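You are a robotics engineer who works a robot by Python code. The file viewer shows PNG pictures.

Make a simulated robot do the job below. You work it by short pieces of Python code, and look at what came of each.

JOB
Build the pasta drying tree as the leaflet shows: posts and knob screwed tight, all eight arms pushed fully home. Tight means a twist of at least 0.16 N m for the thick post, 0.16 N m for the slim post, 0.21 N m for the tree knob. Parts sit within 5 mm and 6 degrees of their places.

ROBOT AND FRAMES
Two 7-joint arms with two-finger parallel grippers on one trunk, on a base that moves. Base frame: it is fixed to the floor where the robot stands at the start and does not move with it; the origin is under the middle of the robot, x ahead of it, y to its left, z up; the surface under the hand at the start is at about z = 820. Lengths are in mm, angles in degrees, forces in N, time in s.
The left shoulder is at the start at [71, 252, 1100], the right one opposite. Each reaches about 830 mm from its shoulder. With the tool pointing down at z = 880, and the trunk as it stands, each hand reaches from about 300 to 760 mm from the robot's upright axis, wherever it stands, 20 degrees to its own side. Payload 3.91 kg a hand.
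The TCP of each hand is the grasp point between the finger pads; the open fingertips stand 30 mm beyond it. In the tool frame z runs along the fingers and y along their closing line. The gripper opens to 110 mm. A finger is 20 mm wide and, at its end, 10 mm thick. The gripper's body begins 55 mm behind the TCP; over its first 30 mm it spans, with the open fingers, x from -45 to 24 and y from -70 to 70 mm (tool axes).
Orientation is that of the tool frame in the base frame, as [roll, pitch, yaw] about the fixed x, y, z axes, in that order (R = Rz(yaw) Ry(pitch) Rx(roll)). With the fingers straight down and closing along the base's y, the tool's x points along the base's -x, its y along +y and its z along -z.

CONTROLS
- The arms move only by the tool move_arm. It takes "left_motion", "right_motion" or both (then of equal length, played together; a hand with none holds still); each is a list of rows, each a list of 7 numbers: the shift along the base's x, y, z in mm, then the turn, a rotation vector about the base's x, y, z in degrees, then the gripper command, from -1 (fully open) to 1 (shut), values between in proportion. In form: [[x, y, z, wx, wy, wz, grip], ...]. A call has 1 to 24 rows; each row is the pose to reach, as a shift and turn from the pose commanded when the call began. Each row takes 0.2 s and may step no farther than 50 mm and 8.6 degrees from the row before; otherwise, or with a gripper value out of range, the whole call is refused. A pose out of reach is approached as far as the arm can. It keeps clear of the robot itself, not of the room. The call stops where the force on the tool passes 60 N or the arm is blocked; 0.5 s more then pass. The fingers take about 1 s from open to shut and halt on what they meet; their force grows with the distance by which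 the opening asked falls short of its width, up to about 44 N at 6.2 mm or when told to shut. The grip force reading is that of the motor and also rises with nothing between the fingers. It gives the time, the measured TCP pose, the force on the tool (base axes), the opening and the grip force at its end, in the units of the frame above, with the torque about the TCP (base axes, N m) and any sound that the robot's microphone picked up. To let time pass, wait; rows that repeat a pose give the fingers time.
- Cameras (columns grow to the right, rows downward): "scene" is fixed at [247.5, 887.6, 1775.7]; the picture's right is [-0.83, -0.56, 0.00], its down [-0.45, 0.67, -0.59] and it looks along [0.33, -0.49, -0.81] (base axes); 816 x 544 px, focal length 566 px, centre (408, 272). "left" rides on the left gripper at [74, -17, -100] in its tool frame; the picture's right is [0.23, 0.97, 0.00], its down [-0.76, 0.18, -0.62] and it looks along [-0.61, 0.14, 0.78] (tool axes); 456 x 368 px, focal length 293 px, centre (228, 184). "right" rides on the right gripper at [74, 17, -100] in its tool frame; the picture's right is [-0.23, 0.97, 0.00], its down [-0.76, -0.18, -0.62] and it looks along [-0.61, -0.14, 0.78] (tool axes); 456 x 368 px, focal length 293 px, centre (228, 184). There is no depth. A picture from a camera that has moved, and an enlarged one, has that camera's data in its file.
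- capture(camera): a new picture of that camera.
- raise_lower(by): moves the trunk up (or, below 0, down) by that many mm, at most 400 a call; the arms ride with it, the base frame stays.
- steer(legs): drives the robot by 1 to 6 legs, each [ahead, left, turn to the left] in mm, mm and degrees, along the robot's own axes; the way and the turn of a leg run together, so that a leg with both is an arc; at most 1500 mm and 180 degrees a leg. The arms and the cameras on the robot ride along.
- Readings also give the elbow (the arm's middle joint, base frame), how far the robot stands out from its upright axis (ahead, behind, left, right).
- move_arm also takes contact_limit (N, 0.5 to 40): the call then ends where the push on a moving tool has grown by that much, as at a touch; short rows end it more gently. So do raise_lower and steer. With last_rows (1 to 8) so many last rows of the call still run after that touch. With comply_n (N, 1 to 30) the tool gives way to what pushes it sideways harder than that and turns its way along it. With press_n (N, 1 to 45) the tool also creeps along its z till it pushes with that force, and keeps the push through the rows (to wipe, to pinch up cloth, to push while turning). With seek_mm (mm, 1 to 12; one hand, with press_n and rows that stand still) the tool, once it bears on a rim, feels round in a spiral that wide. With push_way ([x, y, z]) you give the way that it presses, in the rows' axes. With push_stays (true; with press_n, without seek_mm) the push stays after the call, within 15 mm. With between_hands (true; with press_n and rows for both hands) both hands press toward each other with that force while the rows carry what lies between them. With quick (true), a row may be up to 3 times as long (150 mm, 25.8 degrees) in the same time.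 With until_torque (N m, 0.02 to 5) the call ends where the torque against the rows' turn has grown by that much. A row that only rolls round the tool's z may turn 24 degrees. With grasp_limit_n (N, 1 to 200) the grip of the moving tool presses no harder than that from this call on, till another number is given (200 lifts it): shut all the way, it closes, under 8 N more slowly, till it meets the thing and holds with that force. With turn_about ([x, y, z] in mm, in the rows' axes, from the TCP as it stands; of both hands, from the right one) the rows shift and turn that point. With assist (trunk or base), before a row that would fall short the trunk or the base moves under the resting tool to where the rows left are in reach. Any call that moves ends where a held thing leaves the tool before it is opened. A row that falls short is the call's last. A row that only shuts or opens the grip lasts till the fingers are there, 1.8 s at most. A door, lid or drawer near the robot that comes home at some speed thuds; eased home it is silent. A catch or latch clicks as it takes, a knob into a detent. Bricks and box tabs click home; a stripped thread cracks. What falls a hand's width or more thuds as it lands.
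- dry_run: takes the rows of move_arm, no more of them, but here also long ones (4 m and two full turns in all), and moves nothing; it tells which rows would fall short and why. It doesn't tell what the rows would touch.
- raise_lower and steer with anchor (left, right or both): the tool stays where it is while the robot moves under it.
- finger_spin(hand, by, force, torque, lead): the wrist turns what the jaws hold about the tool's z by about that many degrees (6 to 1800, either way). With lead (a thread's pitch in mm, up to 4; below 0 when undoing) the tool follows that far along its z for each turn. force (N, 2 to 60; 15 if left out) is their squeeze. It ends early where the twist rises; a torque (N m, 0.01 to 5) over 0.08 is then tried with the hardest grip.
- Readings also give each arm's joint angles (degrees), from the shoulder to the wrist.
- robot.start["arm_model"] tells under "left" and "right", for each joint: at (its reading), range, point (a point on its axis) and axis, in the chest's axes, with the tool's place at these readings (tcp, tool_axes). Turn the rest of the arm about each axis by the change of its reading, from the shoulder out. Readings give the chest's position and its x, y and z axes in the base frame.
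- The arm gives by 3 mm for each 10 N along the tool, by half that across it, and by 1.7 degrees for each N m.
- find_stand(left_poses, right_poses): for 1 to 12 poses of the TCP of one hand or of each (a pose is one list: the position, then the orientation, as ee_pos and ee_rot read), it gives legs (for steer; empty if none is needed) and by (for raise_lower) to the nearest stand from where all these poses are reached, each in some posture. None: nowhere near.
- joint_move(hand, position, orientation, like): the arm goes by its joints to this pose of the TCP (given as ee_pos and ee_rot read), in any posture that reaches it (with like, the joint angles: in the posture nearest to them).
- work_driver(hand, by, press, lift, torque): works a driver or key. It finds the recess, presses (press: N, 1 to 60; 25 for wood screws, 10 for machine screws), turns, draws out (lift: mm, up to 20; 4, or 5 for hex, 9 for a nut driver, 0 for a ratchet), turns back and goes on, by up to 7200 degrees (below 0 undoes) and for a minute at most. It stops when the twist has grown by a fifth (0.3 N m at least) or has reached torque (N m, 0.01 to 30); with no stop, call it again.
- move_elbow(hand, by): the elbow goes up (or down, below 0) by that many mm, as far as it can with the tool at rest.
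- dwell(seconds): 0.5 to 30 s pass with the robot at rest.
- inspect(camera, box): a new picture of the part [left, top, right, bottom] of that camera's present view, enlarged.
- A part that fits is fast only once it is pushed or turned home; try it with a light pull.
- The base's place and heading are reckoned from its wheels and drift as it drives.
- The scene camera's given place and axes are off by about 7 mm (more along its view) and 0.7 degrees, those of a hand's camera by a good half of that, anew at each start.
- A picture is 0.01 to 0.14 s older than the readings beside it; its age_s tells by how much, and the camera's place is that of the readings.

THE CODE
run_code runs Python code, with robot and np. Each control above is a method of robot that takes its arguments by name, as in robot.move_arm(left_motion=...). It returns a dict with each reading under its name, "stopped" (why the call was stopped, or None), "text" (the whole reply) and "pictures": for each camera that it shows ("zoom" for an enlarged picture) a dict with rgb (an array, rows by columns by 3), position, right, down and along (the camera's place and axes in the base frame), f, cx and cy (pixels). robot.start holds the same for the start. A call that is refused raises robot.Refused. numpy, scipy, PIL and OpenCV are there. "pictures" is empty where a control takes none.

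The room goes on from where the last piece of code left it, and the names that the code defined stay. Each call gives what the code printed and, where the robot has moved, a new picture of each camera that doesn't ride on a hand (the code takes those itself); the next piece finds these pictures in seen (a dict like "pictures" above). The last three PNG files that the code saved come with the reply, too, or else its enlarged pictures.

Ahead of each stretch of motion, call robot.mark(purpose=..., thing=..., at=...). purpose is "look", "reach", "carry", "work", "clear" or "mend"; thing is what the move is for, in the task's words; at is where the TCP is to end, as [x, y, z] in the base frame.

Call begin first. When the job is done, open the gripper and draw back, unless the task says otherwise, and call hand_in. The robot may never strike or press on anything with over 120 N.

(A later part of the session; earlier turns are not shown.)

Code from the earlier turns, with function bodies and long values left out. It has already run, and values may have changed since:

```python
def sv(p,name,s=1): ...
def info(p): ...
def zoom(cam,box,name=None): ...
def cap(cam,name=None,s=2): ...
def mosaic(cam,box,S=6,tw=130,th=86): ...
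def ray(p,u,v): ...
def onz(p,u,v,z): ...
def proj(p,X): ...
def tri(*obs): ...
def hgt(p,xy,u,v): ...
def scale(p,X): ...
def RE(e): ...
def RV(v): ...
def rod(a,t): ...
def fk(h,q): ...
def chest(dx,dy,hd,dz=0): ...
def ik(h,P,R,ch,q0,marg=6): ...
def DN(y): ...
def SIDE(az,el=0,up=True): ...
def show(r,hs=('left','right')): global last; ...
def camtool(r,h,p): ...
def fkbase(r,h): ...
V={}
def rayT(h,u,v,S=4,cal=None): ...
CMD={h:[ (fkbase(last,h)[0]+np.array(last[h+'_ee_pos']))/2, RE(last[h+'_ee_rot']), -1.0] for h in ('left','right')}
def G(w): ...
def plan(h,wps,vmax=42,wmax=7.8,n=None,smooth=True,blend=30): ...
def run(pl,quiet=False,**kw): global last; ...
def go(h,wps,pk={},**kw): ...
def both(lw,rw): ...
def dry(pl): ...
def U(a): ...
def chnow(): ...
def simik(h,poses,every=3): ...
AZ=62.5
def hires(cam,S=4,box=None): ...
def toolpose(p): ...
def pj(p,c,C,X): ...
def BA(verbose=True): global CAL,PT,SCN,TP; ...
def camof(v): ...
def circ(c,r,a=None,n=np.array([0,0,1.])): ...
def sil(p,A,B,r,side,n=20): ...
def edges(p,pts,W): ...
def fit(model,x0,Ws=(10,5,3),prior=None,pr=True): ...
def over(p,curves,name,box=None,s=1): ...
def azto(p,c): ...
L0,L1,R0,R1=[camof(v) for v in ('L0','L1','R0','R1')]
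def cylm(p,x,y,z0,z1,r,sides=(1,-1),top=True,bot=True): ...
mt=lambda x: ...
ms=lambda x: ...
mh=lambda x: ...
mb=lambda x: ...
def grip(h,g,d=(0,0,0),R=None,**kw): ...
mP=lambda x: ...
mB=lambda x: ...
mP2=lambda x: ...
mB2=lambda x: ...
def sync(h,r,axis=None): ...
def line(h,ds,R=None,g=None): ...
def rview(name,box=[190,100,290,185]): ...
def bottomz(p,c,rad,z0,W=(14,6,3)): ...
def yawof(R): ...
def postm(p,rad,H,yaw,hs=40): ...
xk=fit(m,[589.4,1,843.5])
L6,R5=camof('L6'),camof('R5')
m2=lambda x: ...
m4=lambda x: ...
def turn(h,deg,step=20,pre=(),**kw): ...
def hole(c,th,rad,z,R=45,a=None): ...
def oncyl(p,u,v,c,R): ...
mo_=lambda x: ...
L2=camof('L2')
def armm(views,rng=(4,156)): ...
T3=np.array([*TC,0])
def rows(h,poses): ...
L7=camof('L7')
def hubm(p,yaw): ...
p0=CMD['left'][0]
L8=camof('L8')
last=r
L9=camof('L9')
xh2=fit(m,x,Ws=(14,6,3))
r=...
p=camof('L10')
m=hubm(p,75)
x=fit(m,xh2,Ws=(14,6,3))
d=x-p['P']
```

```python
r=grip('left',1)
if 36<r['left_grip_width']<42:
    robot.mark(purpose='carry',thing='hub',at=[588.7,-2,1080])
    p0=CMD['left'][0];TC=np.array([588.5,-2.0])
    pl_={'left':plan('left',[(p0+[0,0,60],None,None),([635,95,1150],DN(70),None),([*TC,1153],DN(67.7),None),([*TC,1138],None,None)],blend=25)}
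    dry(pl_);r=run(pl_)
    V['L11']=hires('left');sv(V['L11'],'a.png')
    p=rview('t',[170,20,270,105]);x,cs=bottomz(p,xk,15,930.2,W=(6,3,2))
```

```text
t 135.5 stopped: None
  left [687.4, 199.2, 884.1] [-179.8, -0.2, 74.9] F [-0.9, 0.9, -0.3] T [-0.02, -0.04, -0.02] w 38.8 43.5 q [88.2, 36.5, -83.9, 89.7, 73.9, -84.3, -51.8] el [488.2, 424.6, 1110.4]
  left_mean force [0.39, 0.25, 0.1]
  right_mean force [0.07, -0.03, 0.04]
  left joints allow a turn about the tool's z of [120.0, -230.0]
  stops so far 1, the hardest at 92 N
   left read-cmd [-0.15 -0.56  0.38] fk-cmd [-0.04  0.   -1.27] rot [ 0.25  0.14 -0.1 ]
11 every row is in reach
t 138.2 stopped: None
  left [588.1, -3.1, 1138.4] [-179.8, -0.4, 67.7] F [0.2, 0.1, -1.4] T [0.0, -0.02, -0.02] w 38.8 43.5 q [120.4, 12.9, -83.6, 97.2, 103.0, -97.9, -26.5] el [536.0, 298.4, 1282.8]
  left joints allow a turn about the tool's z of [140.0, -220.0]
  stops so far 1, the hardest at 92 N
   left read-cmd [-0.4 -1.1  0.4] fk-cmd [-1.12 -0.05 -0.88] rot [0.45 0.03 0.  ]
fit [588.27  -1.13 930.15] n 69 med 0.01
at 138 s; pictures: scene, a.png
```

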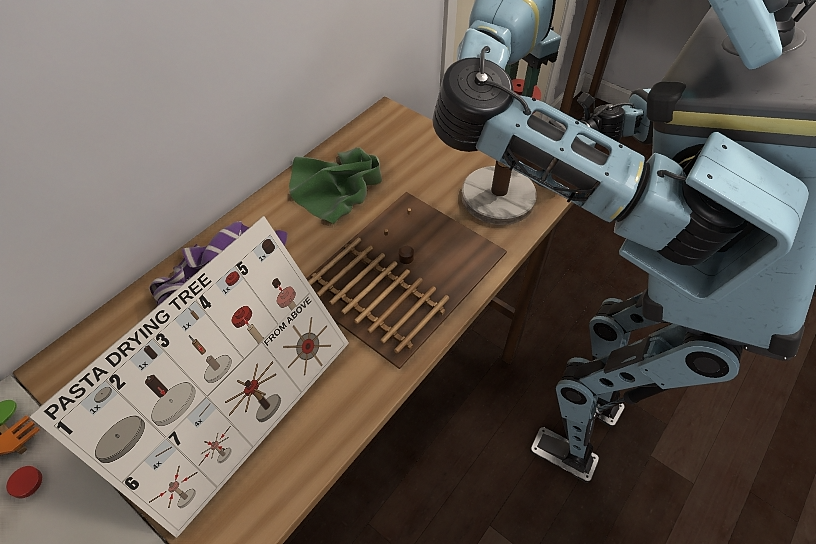

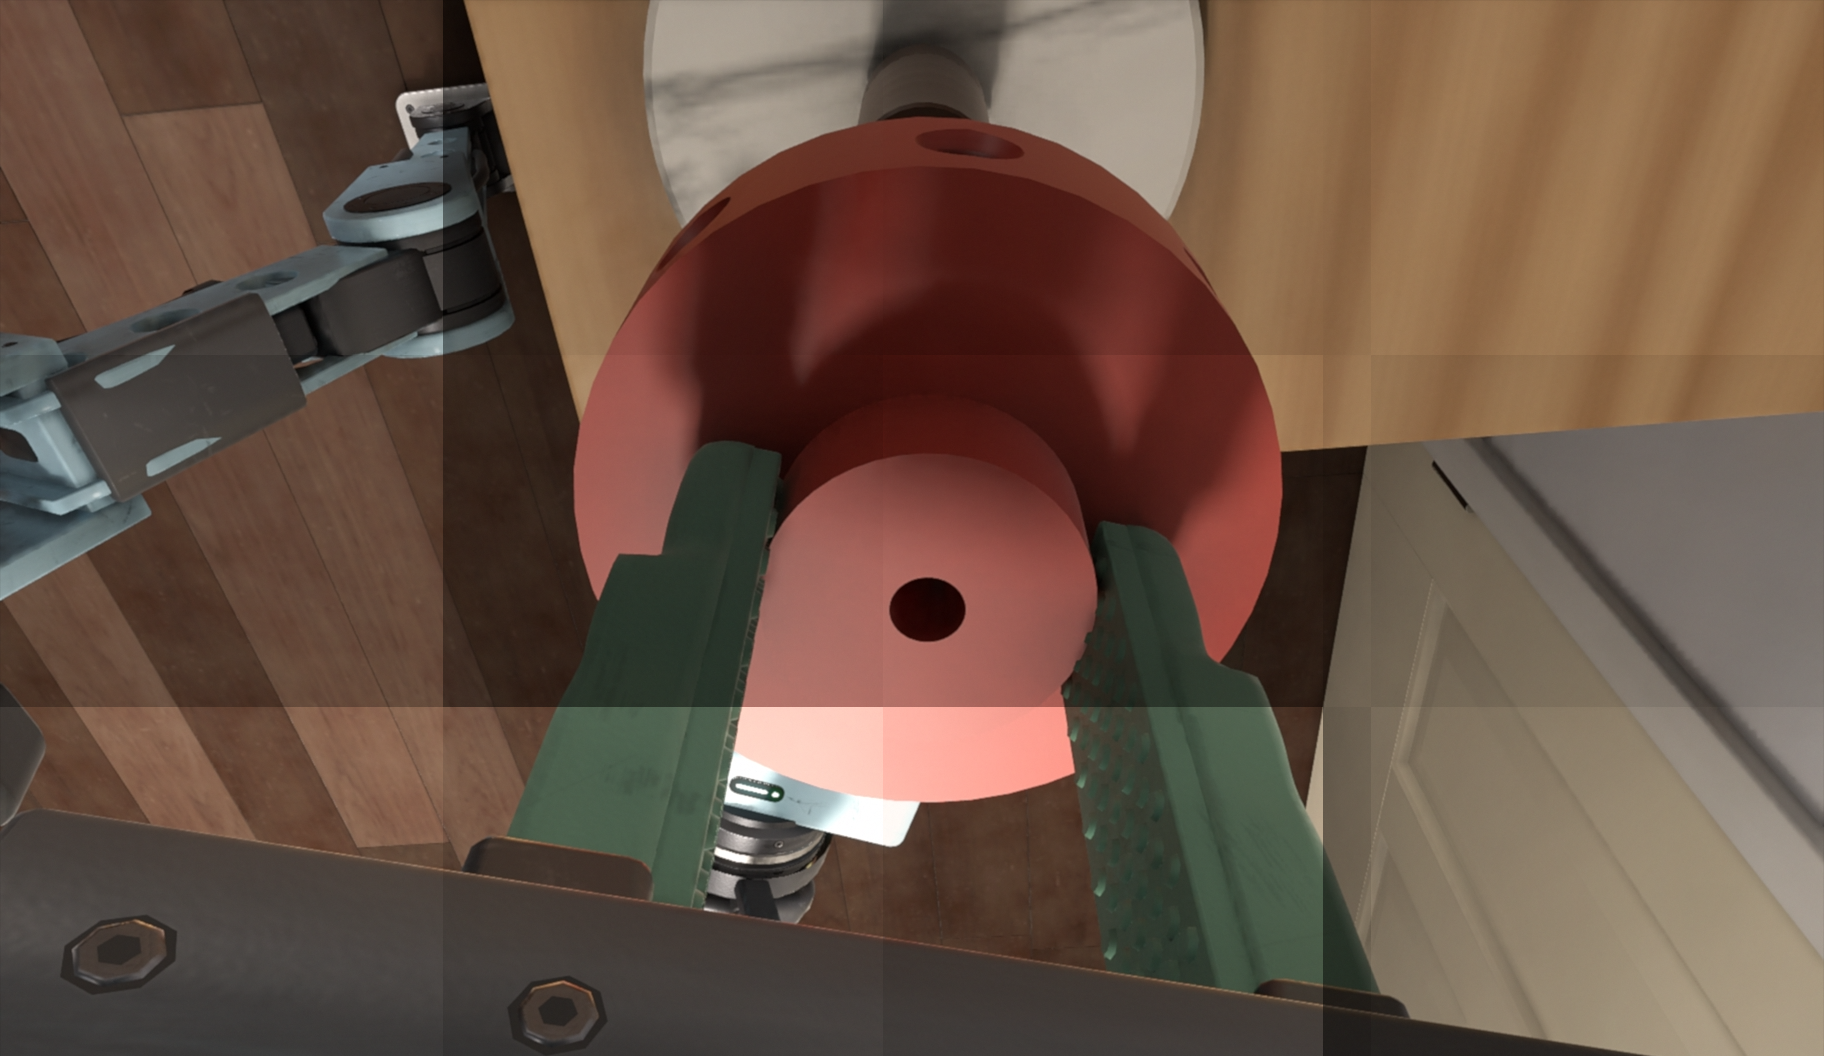

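```python
p=camof('L11');yw=67.7
m=hubm(p,yw);x=fit(m,p['P']-[0,0,16.5],Ws=(10,5,3));print('in tool',p['R'].T@(x-p['P']),p['P'])
def basem(p,yw,rng=((75,135),(-135,-75))):
    return lambda x:[(p,circ(x[:3]-[0,0,3],85,yw+np.r_[a:b:2])) for a,b in rng]+[(p,circ(x[:3],19,yw+np.r_[-70:70:6])),(p,circ(x[:3]+[0,0,84.3],19,yw+np.r_[-20:45:5]))]
m2=basem(p,yw);x2=fit(m2,[*TC,844],Ws=(5,3,2));hb_=x+p['R'][:,2]*40;print('hub bottom - axis',hb_-x2)
over(p,[c for q,c in m(x)+m2(x2)],'a.png',[550,0,1300,400],2)
```

```text
fit [ 588.47   -2.63 1121.76] n 110 med 0.28
in tool [ 0.02 -0.04 16.26] [ 588.51   -2.78 1138.03]
fit [589.47  -1.89 843.08] n 67 med 0.32
hub bottom - axis [ -0.99  -0.45 238.68]
at 138 s; pictures: a.png
```

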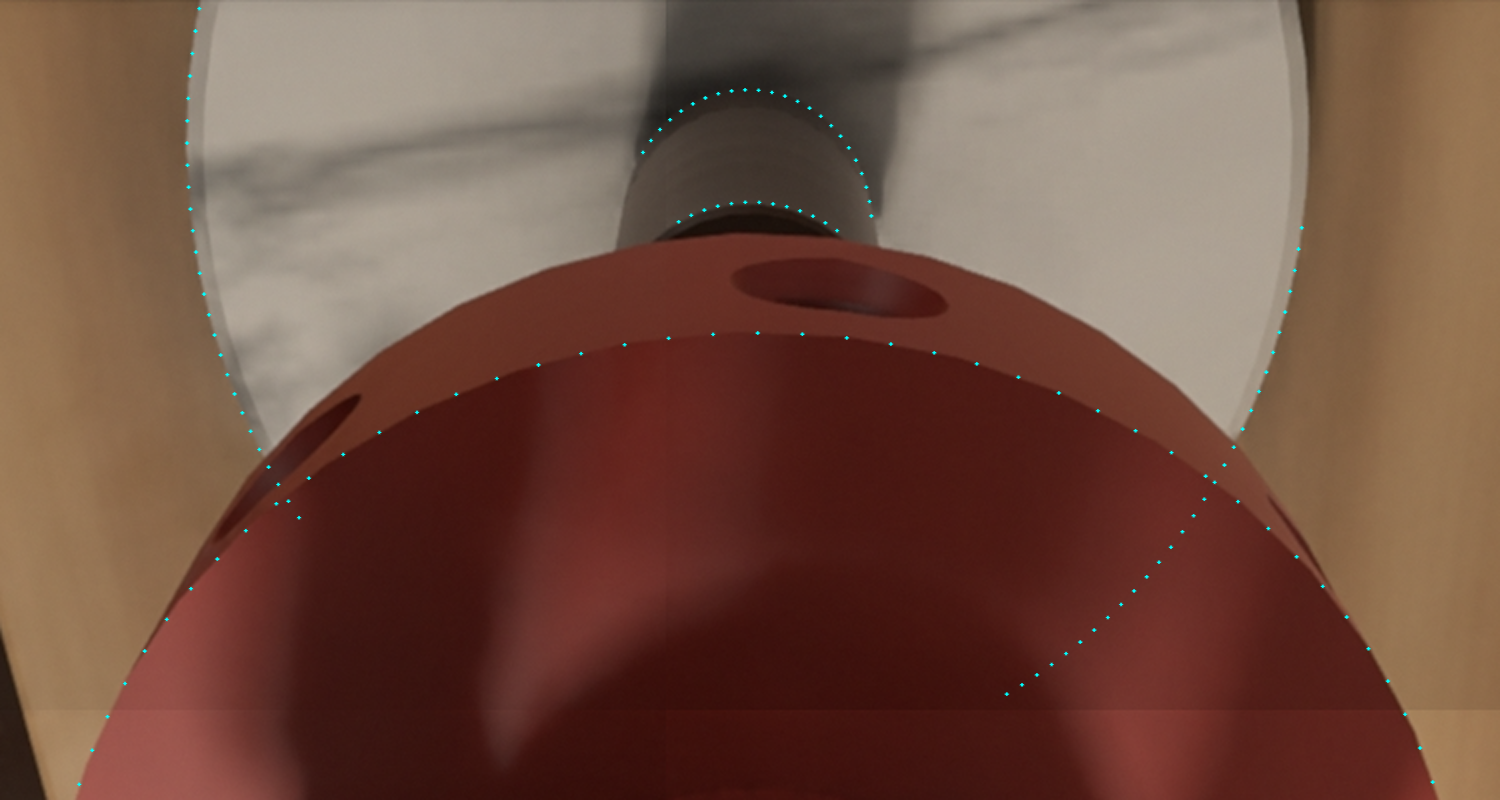

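```python
CMD['left'][1]=RV([.25,0,0])@CMD['left'][1]
r=run({'left':line('left',[[.7,.6,-z] for z in (3,6,9,12,20,30,40,50,54,57,60,62)],R=DN(67.7))},contact_limit=6)
sync('left',r,[0,0,1])
V['L12']=hires('left',box=[110,0,350,230]);sv(V['L12'],'a.png')
```

```text
t 142.0 stopped: stopped in row 12 (left hand): the force on the tool changed by as much as was asked; the commanded pose now lies on the row's line, as far along as the tool got
  left [589.0, -2.7, 1079.5] [-180.0, 0.3, 67.6] F [0.4, 0.1, 0.5] T [0.01, 0.01, 0.01] w 38.8 44.1 q [115.6, 14.1, -87.6, 100.3, 97.9, -92.6, -25.8] el [543.2, 303.3, 1253.6]
  left joints allow a turn about the tool's z of [140.0, -200.0]
  stops so far 1, the hardest at 92 N
  stopped in row 12 (left hand) the force on the tool changed by as much as was asked; the commanded pose now lies on the row's line, as far along as the tool got
   left read-cmd [-0.2 -1.3  3.5] fk-cmd [-1.22 -0.05  3.21] rot [-0.28  0.11 -0.1 ]
at 142 s; pictures: scene, a.png
```

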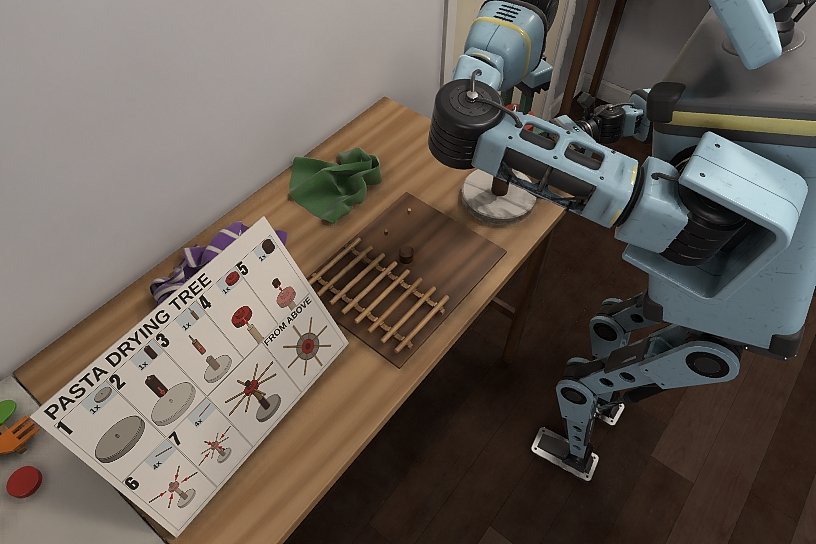

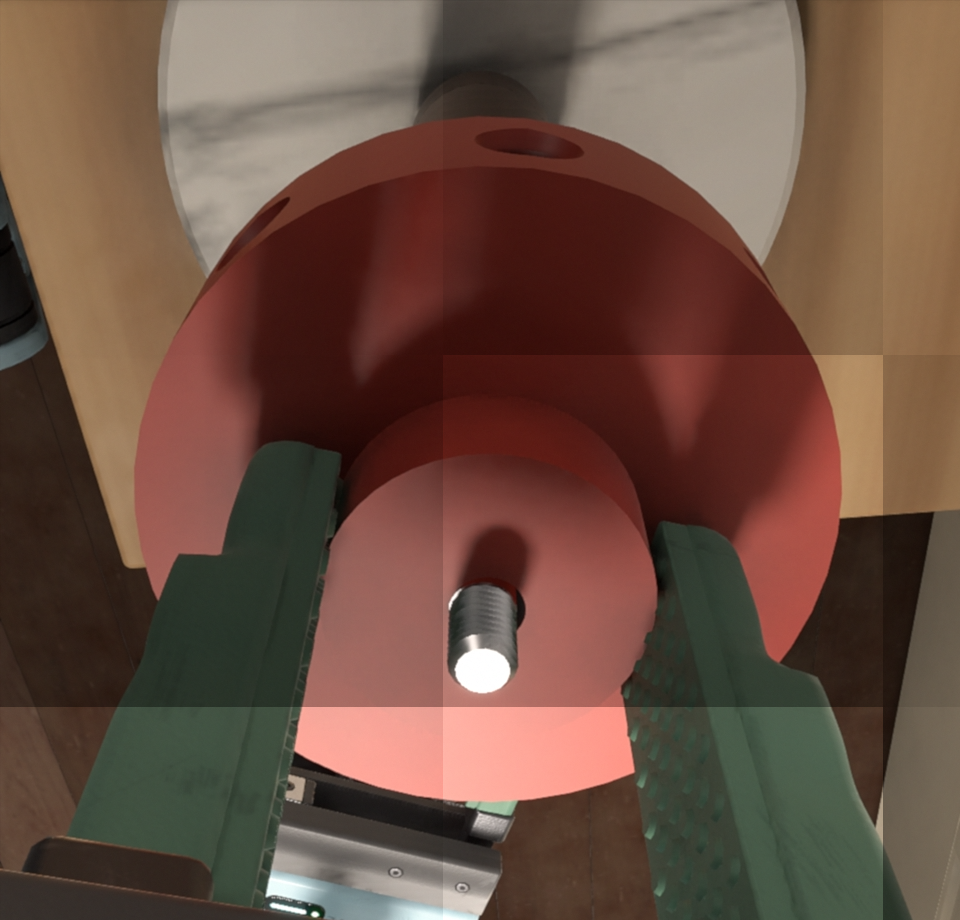

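```python
def knobm(ps):
    def m(x):
        o=[]
        for p in ps:
            a=azto(p,x);o+=[(p,circ(x[:3],x[3])),(p,circ([x[0],x[1],x[4]],x[5])),(p,circ([x[0],x[1],x[6]],x[5],a+np.r_[-70:70:6]))]
        return o
    return m
xn=fit(knobm([L0,L2,L6]),[*PT['knob'],11,850,16,827.3],Ws=(5,3,2))
robot.mark(purpose='clear',thing='hub',at=[592,10,1115])
r=grip('left',G(52),quiet=True)
robot.mark(purpose='reach',thing='tree knob',at=[662.6,271.4,862])
p0=CMD['left'][0]
pl_={'left':plan('left',[(p0+[0,0,38],None,None),(p0+U(70)*80+[0,0,38],DN(75),None),([662.6,271,970],DN(120),None),([662.6,271,900],DN(125),G(46))],blend=22)}
dry(pl_);r=run(pl_)
V['L13']=hires('left',box=[110,0,350,230]);p=camof('L13')
km=lambda p:(lambda x:knobm([p])(np.array([x[0],x[1],x[2],xn[3],x[2]-xn[2]+xn[4],xn[5],x[2]-xn[2]+xn[6]])))
x=fit(km(p),xn[:3],Ws=(14,6,3));d=x-p['P'];print(d)
over(p,[c for q,c in km(p)(x)],'a.png')
```

```text
fit [663.38 271.22 854.74  10.99 849.62  16.03 826.7 ] n 602 med 0.29
   left read-cmd [0.1  0.1  0.95] fk-cmd [-0.28  0.01 -0.08] rot [-0.28  0.11 -0.1 ]
12 every row is in reach
t 145.3 stopped: None
  left [663.0, 270.7, 899.3] [-179.9, 0.2, 125.0] F [-0.3, -0.6, 0.5] T [0.01, 0.03, -0.03] w 47.9 0.1 q [98.7, 49.0, -97.2, 98.3, 81.5, -76.5, -4.2] el [450.1, 484.2, 1162.2]
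  left joints allow a turn about the tool's z of [160.0, -180.0]
  stops so far 1, the hardest at 92 N
   left read-cmd [ 0.4 -0.3 -0.7] fk-cmd [-0.15 -0.02 -0.76] rot [-0.22 -0.03 -0.  ]
fit [663.22 270.28 855.12] n 196 med 0.22
[ -0.19  -0.29 -44.39]
at 145 s; pictures: scene, a.png
```

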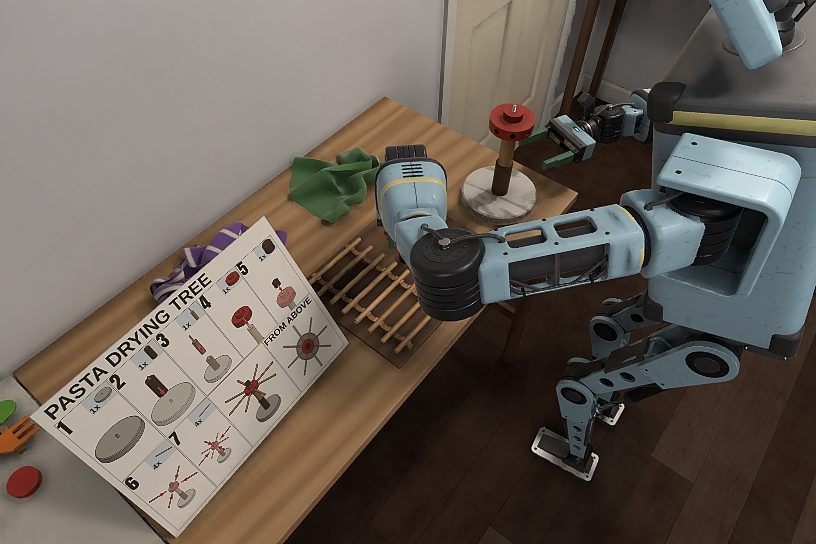

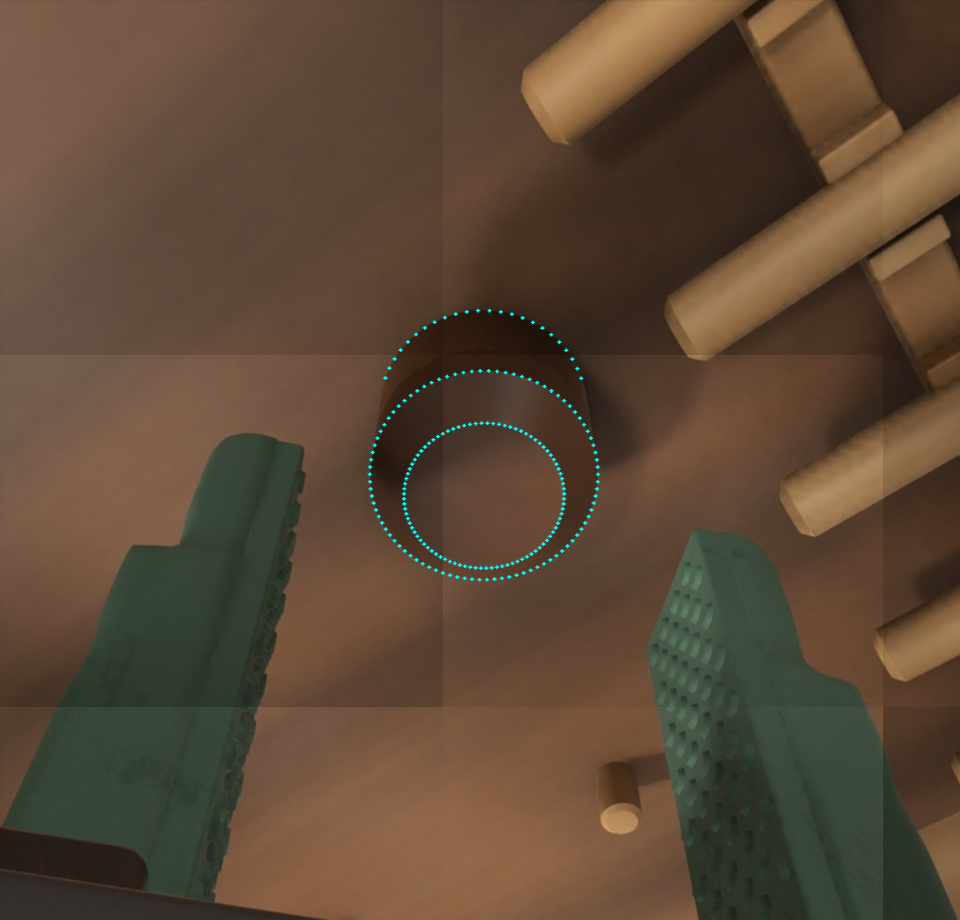

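```python
r=run({'left':line('left',[[d[0],d[1],-z] for z in (10,22,32,37.4)],g=G(43))},contact_limit=10,quiet=True)
V['L14']=hires('left',box=[150,50,300,180]);p=camof('L14')
x=fit(km(p),x,Ws=(10,5,3));d=x-p['P'];print(d)
if not r['stopped'] and np.linalg.norm(d[:2])<1.5:
    r=grip('left',1,[d[0],d[1],0] if np.linalg.norm(d[:2])>.5 else [0,0,0])
    if 28<r['left_grip_width']<34:
        robot.mark(purpose='carry',thing='tree knob',at=[588.7,-2,1103])
        p0=CMD['left'][0];TC=np.array([588.6,-2.0])
        pl_={'left':plan('left',[(p0+[0,0,55],None,None),([618,100,1128],DN(175),None),([*TC,1132],DN(190),None),([*TC,1115],None,None)],blend=25)}
        dry(pl_);r=run(pl_)
        V['L15']=hires('left',box=[110,0,350,230]);p=camof('L15');yw=190
        x=fit(km(p),p['P']-[0,0,7],Ws=(10,5,3));print('in tool',p['R'].T@(x-p['P']))
        m2=lambda x:[(p,circ(x[:3],20,yw+np.r_[-75:75:5])),(p,circ(x[:3]-[0,0,16],45,yw+np.r_[-100:100:3]))]
        x2=fit(m2,[*TC,1063.3],Ws=(12,6,3));print('knob-hub',x-x2)
        m3=basem(p,yw);x3=fit(m3,[*TC,843.5],Ws=(5,3,2));print('knob-base',x-x3)
        over(p,[c for q,c in km(p)(x)+m2(x2)+m3(x3)],'a.png',s=1.3)
```

```text
left read-cmd [ 2.49 -0.81  0.2 ] fk-cmd [-0.78 -0.4  -0.64] rot [-0.25 -0.17  0.1 ]
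fit [664.49 270.08 854.95] n 165 med 0.24
[ 0.52  0.15 -7.47]
t 147.8 stopped: None
  left [662.1, 269.5, 862.4] [-180.0, 0.3, 125.1] F [-0.6, 0.1, 0.4] T [-0.01, 0.01, -0.02] w 30.4 44.2 q [94.8, 47.5, -98.0, 95.3, 78.9, -73.0, -4.8] el [456.1, 476.8, 1146.1]
  left joints allow a turn about the tool's z of [160.0, -180.0]
  stops so far 1, the hardest at 92 N
   left read-cmd [-0.83 -1.36 -0.2 ] fk-cmd [-0.12  0.08 -0.9 ] rot [-0.25 -0.17  0.1 ]
12 every row is in reach
t 150.7 stopped: None
  left [589.7, -2.6, 1114.9] [-179.9, 0.1, -170.0] F [0.0, 0.2, -0.2] T [0.0, -0.01, 0.03] w 30.4 43.8 q [120.6, 13.6, -87.2, 98.8, 102.4, -93.7, 95.8] el [537.5, 301.4, 1276.5]
  left joints allow a turn about the tool's z of [270.0, -80.0]
  stops so far 1, the hardest at 92 N
   left read-cmd [ 1.1 -0.6 -0.1] fk-cmd [-0.28 -1.35  0.57] rot [-0.08 -0.12 -0.  ]
fit [ 589.04   -3.   1107.59] n 198 med 0.29
in tool [0.54 0.09 7.47]
fit [ 589.82   -2.07 1064.05] n 96 med 0.24
knob-hub [-0.79 -0.92 43.54]
fit [588.29  -1.88 843.7 ] n 55 med 0.04
knob-base [  0.75  -1.12 263.89]
at 151 s; pictures: scene, a.png
```

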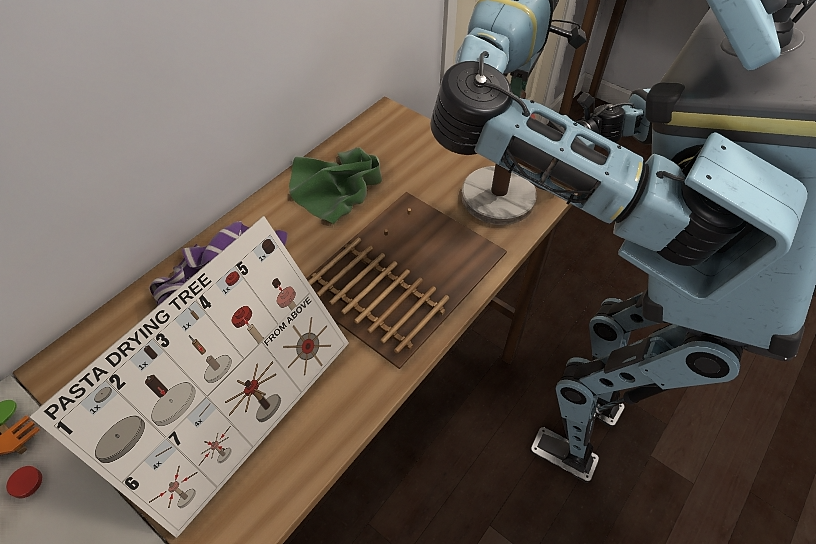

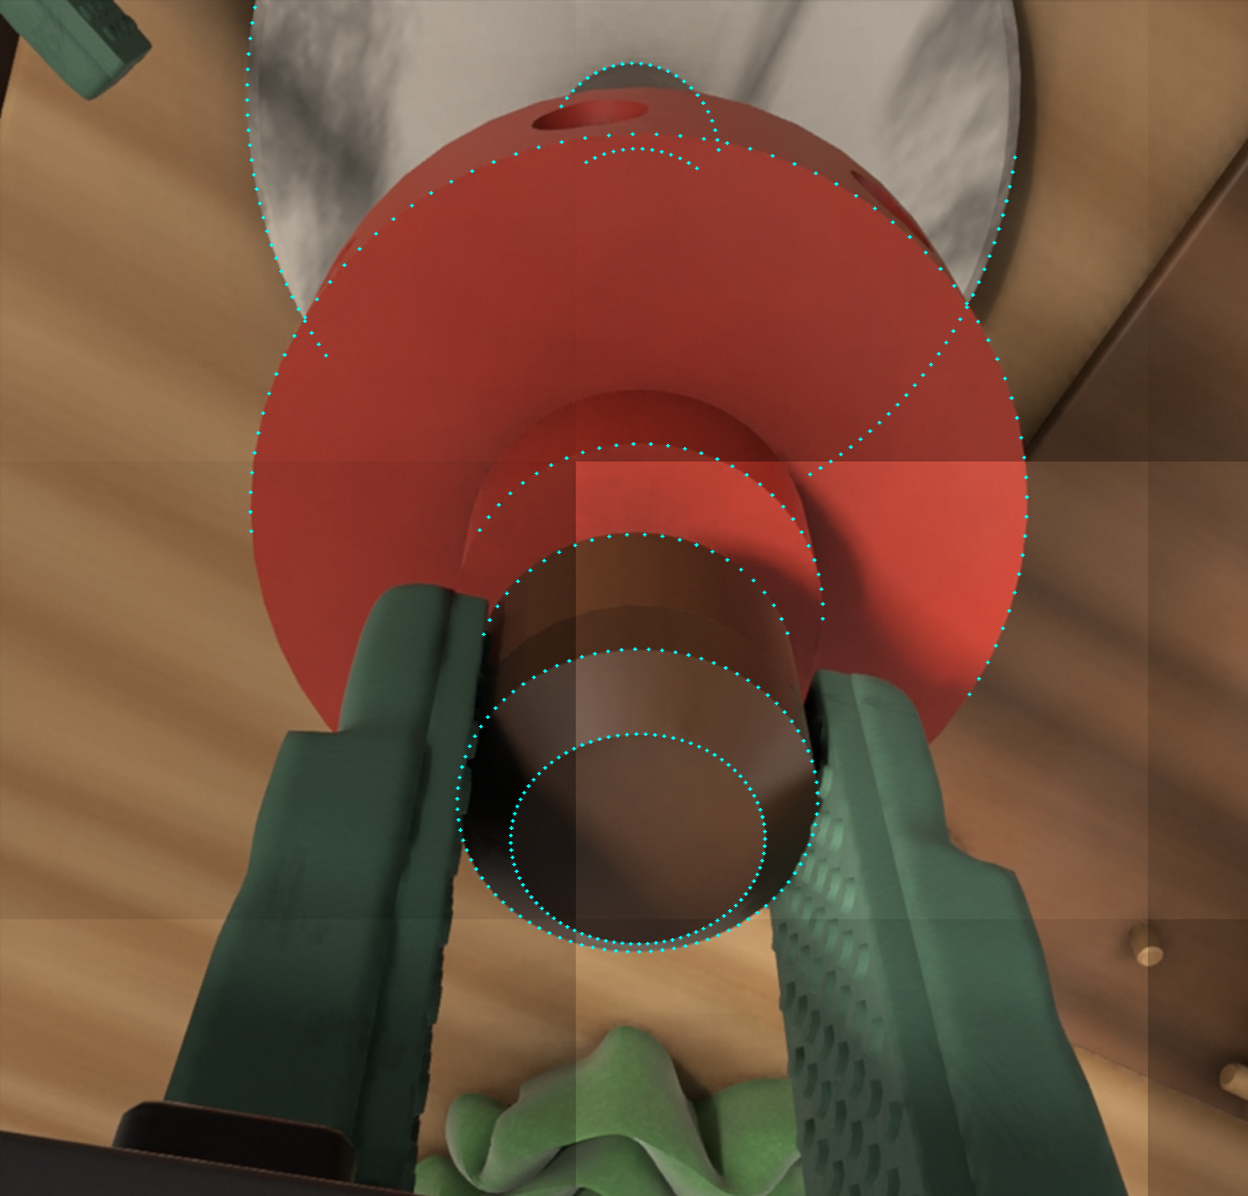

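```python
r=run({'left':line('left',[[.3,.8,-2],[.3,.8,-6]])},quiet=True)
robot.mark(purpose='work',thing='tree knob',at=[589,-2,1099])
r=turn('left',230,pre=(1,3,8),press_n=5,until_torque=0.15)
def knobgap(name):
    V[name]=hires('left',box=[110,0,350,230]);p=camof(name);yw=yawof(p['R'])
    x=fit(km(p),p['P']-[0,0,7],Ws=(14,6,3));print('in tool',p['R'].T@(x-p['P']))
    m2=lambda x:[(p,circ(x[:3],20,yw+np.r_[-60:60:5])),(p,circ(x[:3]-[0,0,16],45,yw+np.r_[-90:90:3]))]
    x2=fit(m2,[*TC,1063.5],Ws=(12,6,3));print('knob-hub',x-x2-[0,0,28])
    over(p,[c for q,c in km(p)(x)+m2(x2)],'a.png');return p,x2
p,x2=knobgap('L16')
```

```text
left read-cmd [ 1.2 -0.2 -0.4] fk-cmd [-0.34 -0.92  0.76] rot [-0.08 -0.12 -0.1 ]
t 155.1 stopped: None
  left [586.3, -2.4, 1102.9] [179.8, 0.1, -40.1] F [-2.9, 1.1, 3.5] T [-0.14, 0.24, 0.02] w 30.4 43.6 q [108.5, 12.4, -75.6, 99.5, 92.7, -104.2, -132.5] el [544.6, 295.2, 1212.3]
  left joints allow a turn about the tool's z of [40.0, -300.0]
  stops so far 1, the hardest at 92 N
fit [ 588.01   -2.51 1095.1 ] n 192 med 0.25
in tool [0.63 0.08 7.32]
fit [ 588.78   -2.87 1064.48] n 81 med 0.26
knob-hub [-0.77  0.36  2.62]
at 155 s; pictures: scene, a.png
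```

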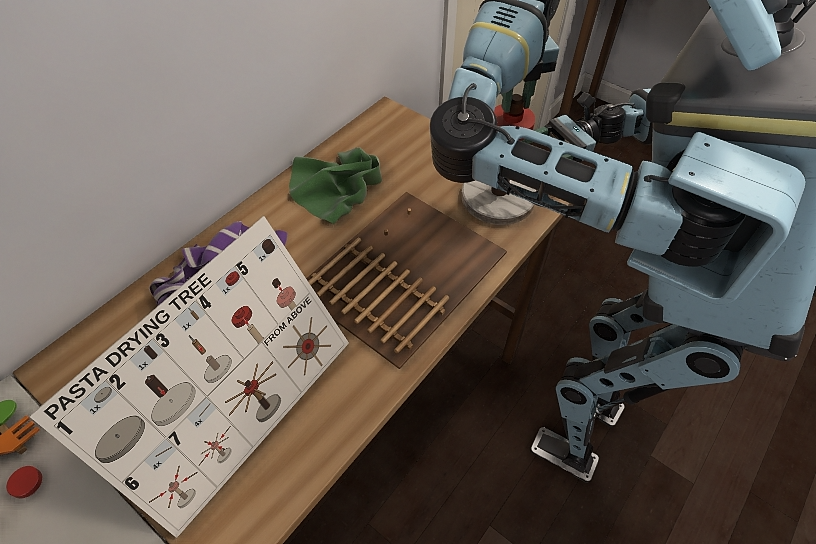

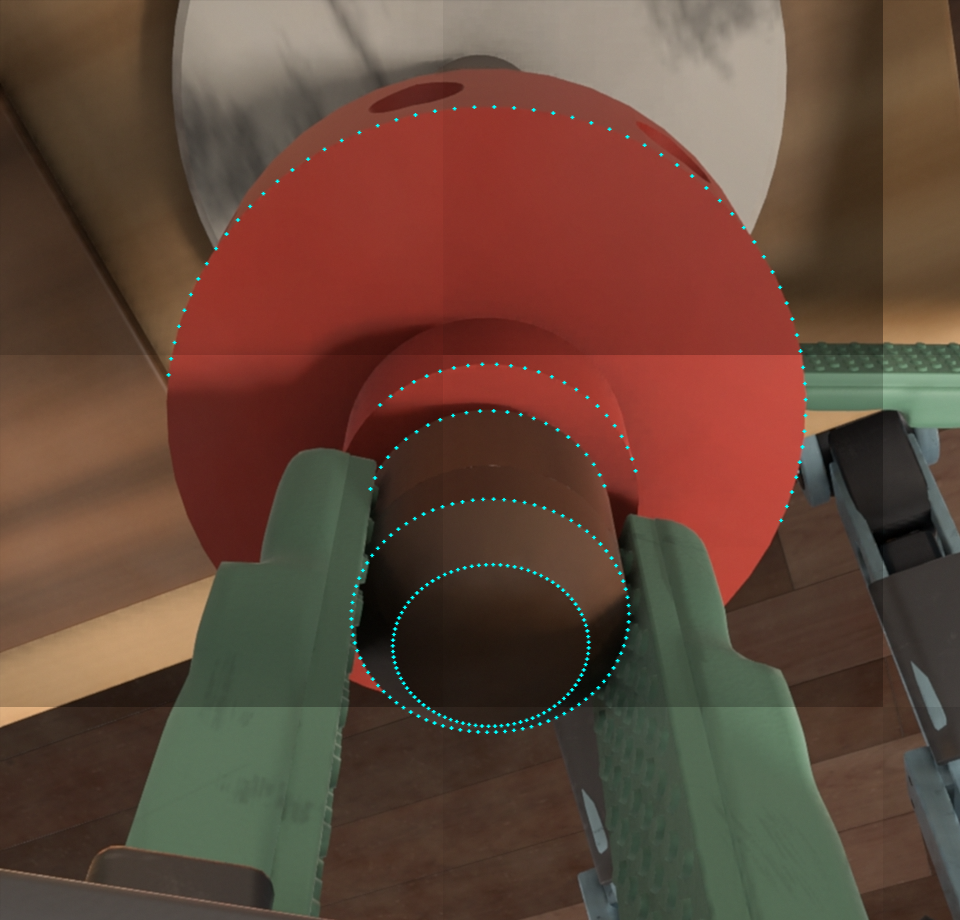

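```python
r=robot.finger_spin(hand='left',by=1260,force=20,torque=0.29,lead=1.25);show(r)
p,x2=knobgap('L17')
V['R8']=hires('right',S=2);sv(V['R8'],'b.png')
```

```text
t 203.6 stopped: the twist at the wrist rose to the torque asked for
  left [588.0, -1.0, 1099.7] [179.3, -0.2, 87.9] F [-0.3, -0.2, 0.8] T [0.02, -0.02, -0.03] w 46.9 0.0 q [97.8, 8.5, -63.7, 100.1, 82.3, -115.9, -4.8] el [544.0, 274.0, 1158.9]
  right [543.0, -100.8, 915.1] [-36.1, -89.8, -81.4] F [0.5, -0.1, 0.1] T [-0.02, 0.03, 0.01] w 78.8 0.1 q [17.3, 45.8, -38.2, 118.7, -42.9, 16.5, -104.2] el [233.5, -480.0, 960.4]
  left_mean force [0.0, -0.05, -0.27]
  right_mean force [-0.19, 0.34, -0.32]
  stops so far 1, the hardest at 92 N
  fingers rolled 866.0
  strokes 8
fit [ 588.75   -2.59 1091.92] n 201 med 0.3
in tool [-0.64  0.12  8.04]
fit [ 589.01   -2.79 1064.24] n 84 med 0.22
knob-hub [-0.26  0.2  -0.32]
at 204 s; pictures: scene, a.png, b.png
```

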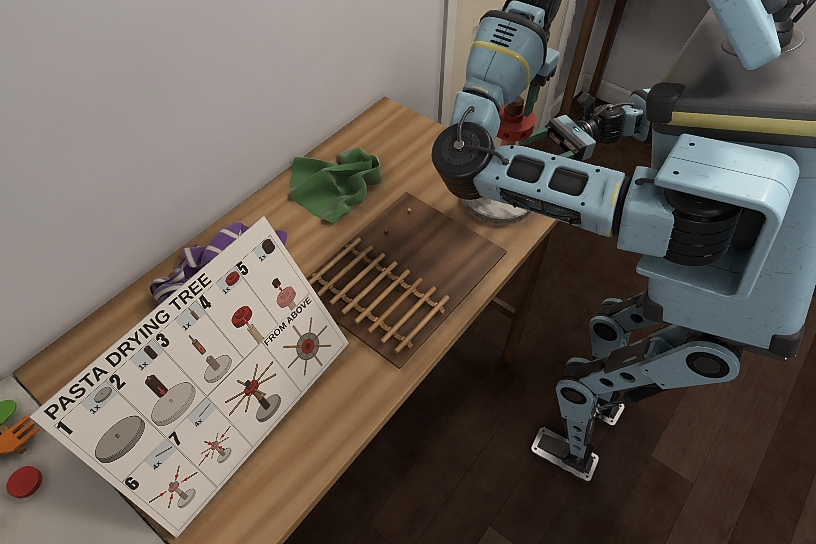

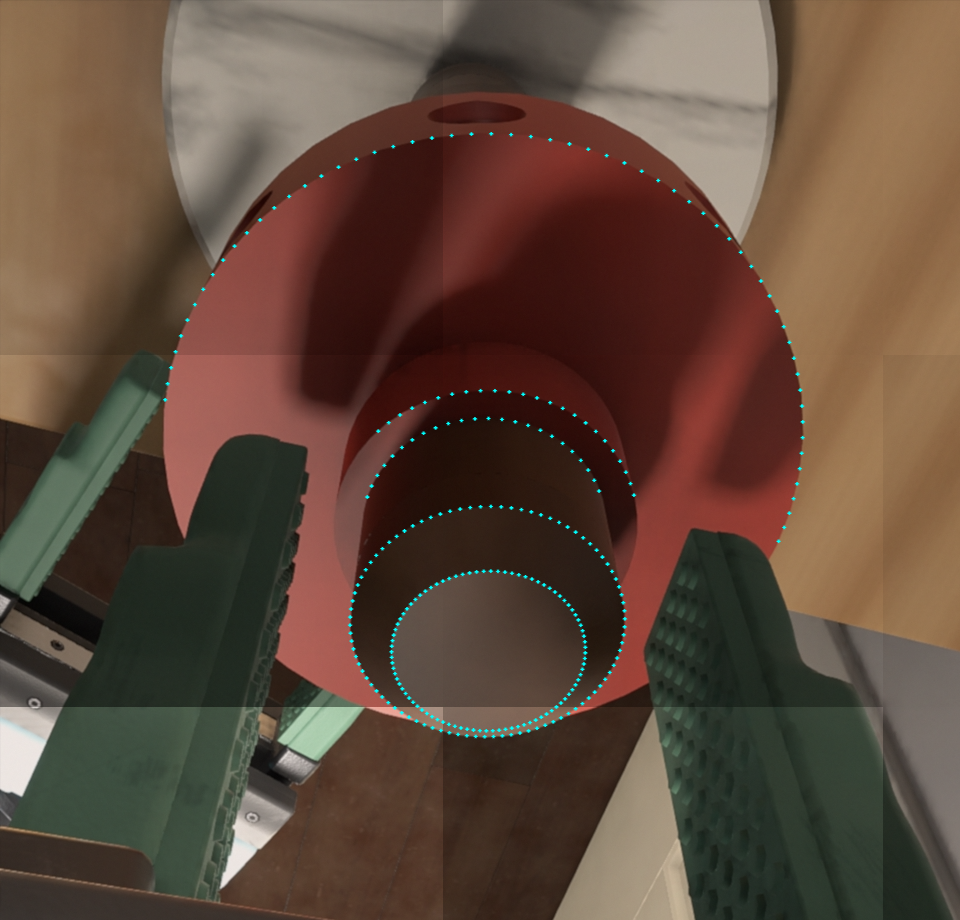

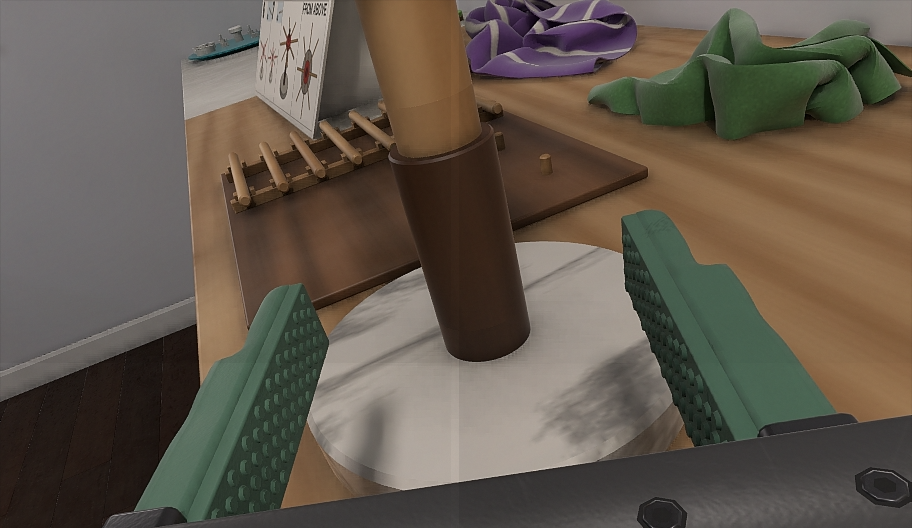

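```python
th=oncyl(p,477,112,x2,45);print(th)
HC=x2.copy()
xo=fit(lambda x:[(p,hole(HC,x[0],x[1],x[2]))],[th[0],6.4,HC[2]-28],Ws=(4,3,2))
sync('left',last);CMD['left'][1]=DN(87.9);CMD['left'][2]=G(47)
TH=xo[0]+45*np.arange(-4,4);print(TH)
def RT(th,roll=0): return RV(U(th)*roll)@DN(th)
for roll in (-30,-20,-10,0,10,20,30):
    for rad in (112,80):
        R=RT(TH[0],roll);P=T3+U(TH[0])*rad+[0,0,1036]-R[:,2]*21
        q,e,pts=ik('left',P,R,chnow(),np.array([105,0,-80,80,85,-98,-160.]),marg=3);print(roll,rad,np.round(q),round(e,1),np.round(pts[3]))
for roll in (-20,-10,0,10,20):
    th=TH[0];ys=np.linspace(88,th,5)[1:];R=RT(th,roll)
    w=[(T3+[0,0,1140],None,None)]+[(T3+U(y)*100+[0,0,1140],DN(y) if y!=th else R,None) for y in ys]+[(T3+U(th)*108+[0,0,1036]-R[:,2]*21,None,None),(T3+U(th)*75+[0,0,1036]-R[:,2]*21,None,None)]
    print(roll,end=' ');dry({'left':plan('left',w)})
```

```text
(np.float64(101.91303577700526), np.float64(1036.0560418352186))
fit [ 101.98    6.29 1035.97] n 30 med 0.29
[-78.02 -33.02  11.98  56.98 101.98 146.98 191.98 236.98]
-30 112 [  92.   -7.  -60.   68.   90. -110. -169.] 47.9 [ 532.  182. 1132.]
-30 80 [  91.   -3.  -60.   73.   92. -112. -169.] 41.6 [ 534.  207. 1124.]
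-20 112 [  98.   -5.  -69.   73.   90. -104. -169.] 39.1 [ 539.  191. 1160.]
-20 80 [  96.   -1.  -67.   78.   90. -108. -169.] 33.6 [ 541.  215. 1147.]
-10 112 [ 105.   -4.  -78.   77.   90.  -98. -169.] 28.2 [ 543.  196. 1192.]
-10 80 [ 103.    0.  -76.   83.   90. -101. -169.] 23.2 [ 546.  223. 1182.]
0 112 [ 111.   -5.  -87.   81.   90.  -93. -169.] 15.2 [ 543.  194. 1226.]
0 80 [ 110.    1.  -85.   87.   90.  -94. -169.] 10.4 [ 547.  224. 1221.]
10 112 [ 118.   -6.  -94.   83.   90.  -88. -169.] 0.4 [ 538.  187. 1258.]
10 80 [ 108.   -0.  -84.   91.   80.  -98. -168.] 0.0 [ 546.  218. 1210.]
20 112 [ 111.   -7.  -88.   89.   73.  -98. -164.] 0.0 [ 541.  182. 1223.]
20 80 [ 110.   -1.  -87.   96.   73.  -99. -162.] 0.0 [ 546.  213. 1221.]
30 112 [ 113.   -8.  -92.   93.   66.  -99. -158.] 0.0 [ 538.  174. 1232.]
30 80 [ 112.   -3.  -92.  100.   66. -100. -157.] 0.0 [ 544.  203. 1230.]
-20 27 left hand would fall short: row 21, 22, 23, 24 (row 21: joint 6, 7 at its end (1 is at the shoulder); short by 23.0 mm and 12.0 degrees; another posture of the arm reaches the last pose; with assist the robot looks for a place from which the rows are in reach)
-10 27 left hand would fall short: row 21, 22, 23, 24 (row 21: joint 7 at its end (1 is at the shoulder); short by 18.0 mm and 8.0 degrees; another posture of the arm reaches the last pose; with assist the robot looks for a place from which the rows are in reach)
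0 26 left hand would fall short: row 21, 22, 23, 24 (row 21: joint 7 at its end (1 is at the shoulder); short by 12.0 mm and 4.0 degrees; another posture of the arm reaches the last pose; with assist the robot looks for a place from which the rows are in reach)
10 27 every row is in reach
20 27 every row is in reach
at 204 s; pictures: scene
```

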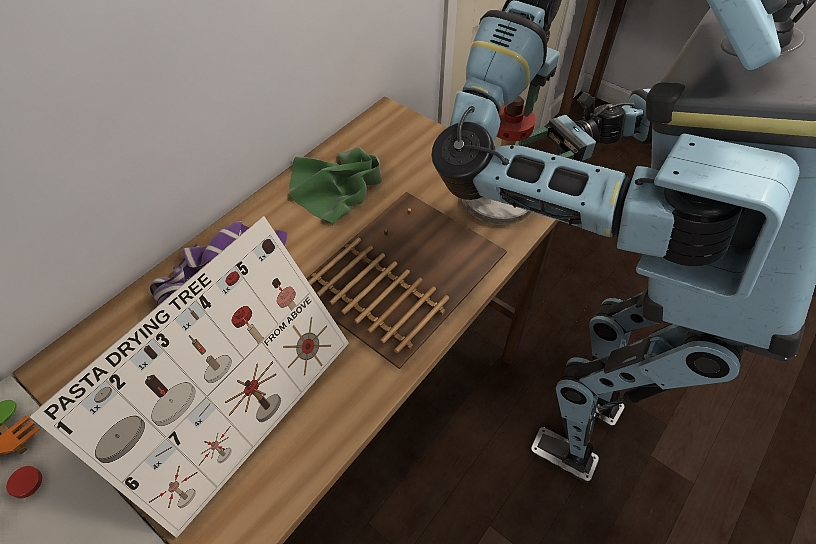

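```python
AD=84.35
ARM=[]
for i in range(8):
    A=PT['a3']+(i-2)*(PT['a7']-PT['a3'])/4
    m=lambda x:armm([L0,L2])([x[0],A[1],841.8,AD,5]);x=fit(m,[A[0]],Ws=(6,4,2),pr=False);ARM.append(np.array([x[0],A[1],841.8]))
print(np.array(ARM))
p=camof('L13');print('rail from tip',[(onz(p,u,v,841)-ARM[4])@U(AD) for u,v in ((818,162),(886,108),(870,262),(940,215))])
GS=48;DZ=21
def pickpose(i,h=0): return ARM[i]+U(AD)*GS+[0,0,DZ+h]
robot.mark(purpose='reach',thing='arm 1',at=[float(v) for v in pickpose(0)])
p0=CMD['left'][0]
post=np.array([588.5,-1.5,905])
pl_=both([(p0+[0,0,36],None,None),(p0+U(95)*70+[0,0,36],DN(86),None),(pickpose(0,90),DN(AD),G(26)),(pickpose(0,25),None,G(24))],[(post-U(AZ)*40,None,G(70)),(post,None,G(56))])
dry(pl_);r=run(pl_)
V['R9']=hires('right',box=[110,0,350,264]);p=camof('R9');a=azto(p,TC)
m=lambda x:[(p,sil(p,x+[0,0,5],x+[0,0,35],15,s)) for s in (1,-1)]+[(p,circ(x-[0,0,1],19,a+np.arange(-70,71,5))),(p,circ(x,15,a+np.arange(-70,71,5)))]
x=fit(m,[*post[:2],930],Ws=(20,10,5,3));dR=x-p['P'];print('post in right tool',p['R'].T@dR);over(p,[c for q,c in m(x)],'b.png')
V['A']=hires('left',box=[110,0,350,250]);sv(V['A'],'a.png')
zoom('scene',[470,90,600,210],'c.png');
```

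```text
[[533.68 315.72 841.8 ]
 [567.19 312.52 841.8 ]
 [600.73 309.31 841.8 ]
 [634.06 306.1  841.8 ]
 [667.72 302.9  841.8 ]
 [701.15 299.69 841.8 ]
 [734.57 296.48 841.8 ]
 [767.91 293.27 841.8 ]]
rail from tip [np.float64(24.03601793262272), np.float64(33.41439913915503), np.float64(24.159396936616943), np.float64(33.88228318670185)]
14 every row is in reach
t 206.7 stopped: None
  left [538.2, 363.3, 886.0] [179.4, 0.1, 84.3] F [-0.4, 0.1, -0.1] T [-0.02, 0.03, -0.01] w 24.7 0.0 q [90.0, 75.3, -94.0, 121.7, 73.7, -73.6, -46.6] el [323.4, 564.7, 1169.7]
  right [588.8, -2.5, 906.4] [-130.4, -89.8, 12.9] F [-0.2, 0.3, -0.1] T [-0.03, 0.01, 0.01] w 56.1 0.1 q [36.5, 34.1, -57.3, 108.5, -48.6, 5.6, -98.0] el [320.6, -420.9, 938.9]
  left joints allow a turn about the tool's z of [120.0, -220.0]
  right joints allow a turn about the tool's z of [360.0, -100.0]
  stops so far 1, the hardest at 92 N
   left read-cmd [-0.21 -0.19 -1.8 ] fk-cmd [-0.63 -0.38  0.29] rot [-0.16 -0.59 -0.05]
   right read-cmd [ 0.3 -1.   1.4] fk-cmd [-1.37 -0.38  1.79] rot [-0.04  0.19 -0.  ]
fit [588.92  -2.16 929.66] n 97 med 0.47
post in right tool [22.81  0.32  0.34]
at 207 s; pictures: scene, b.png, a.png, c.png
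```

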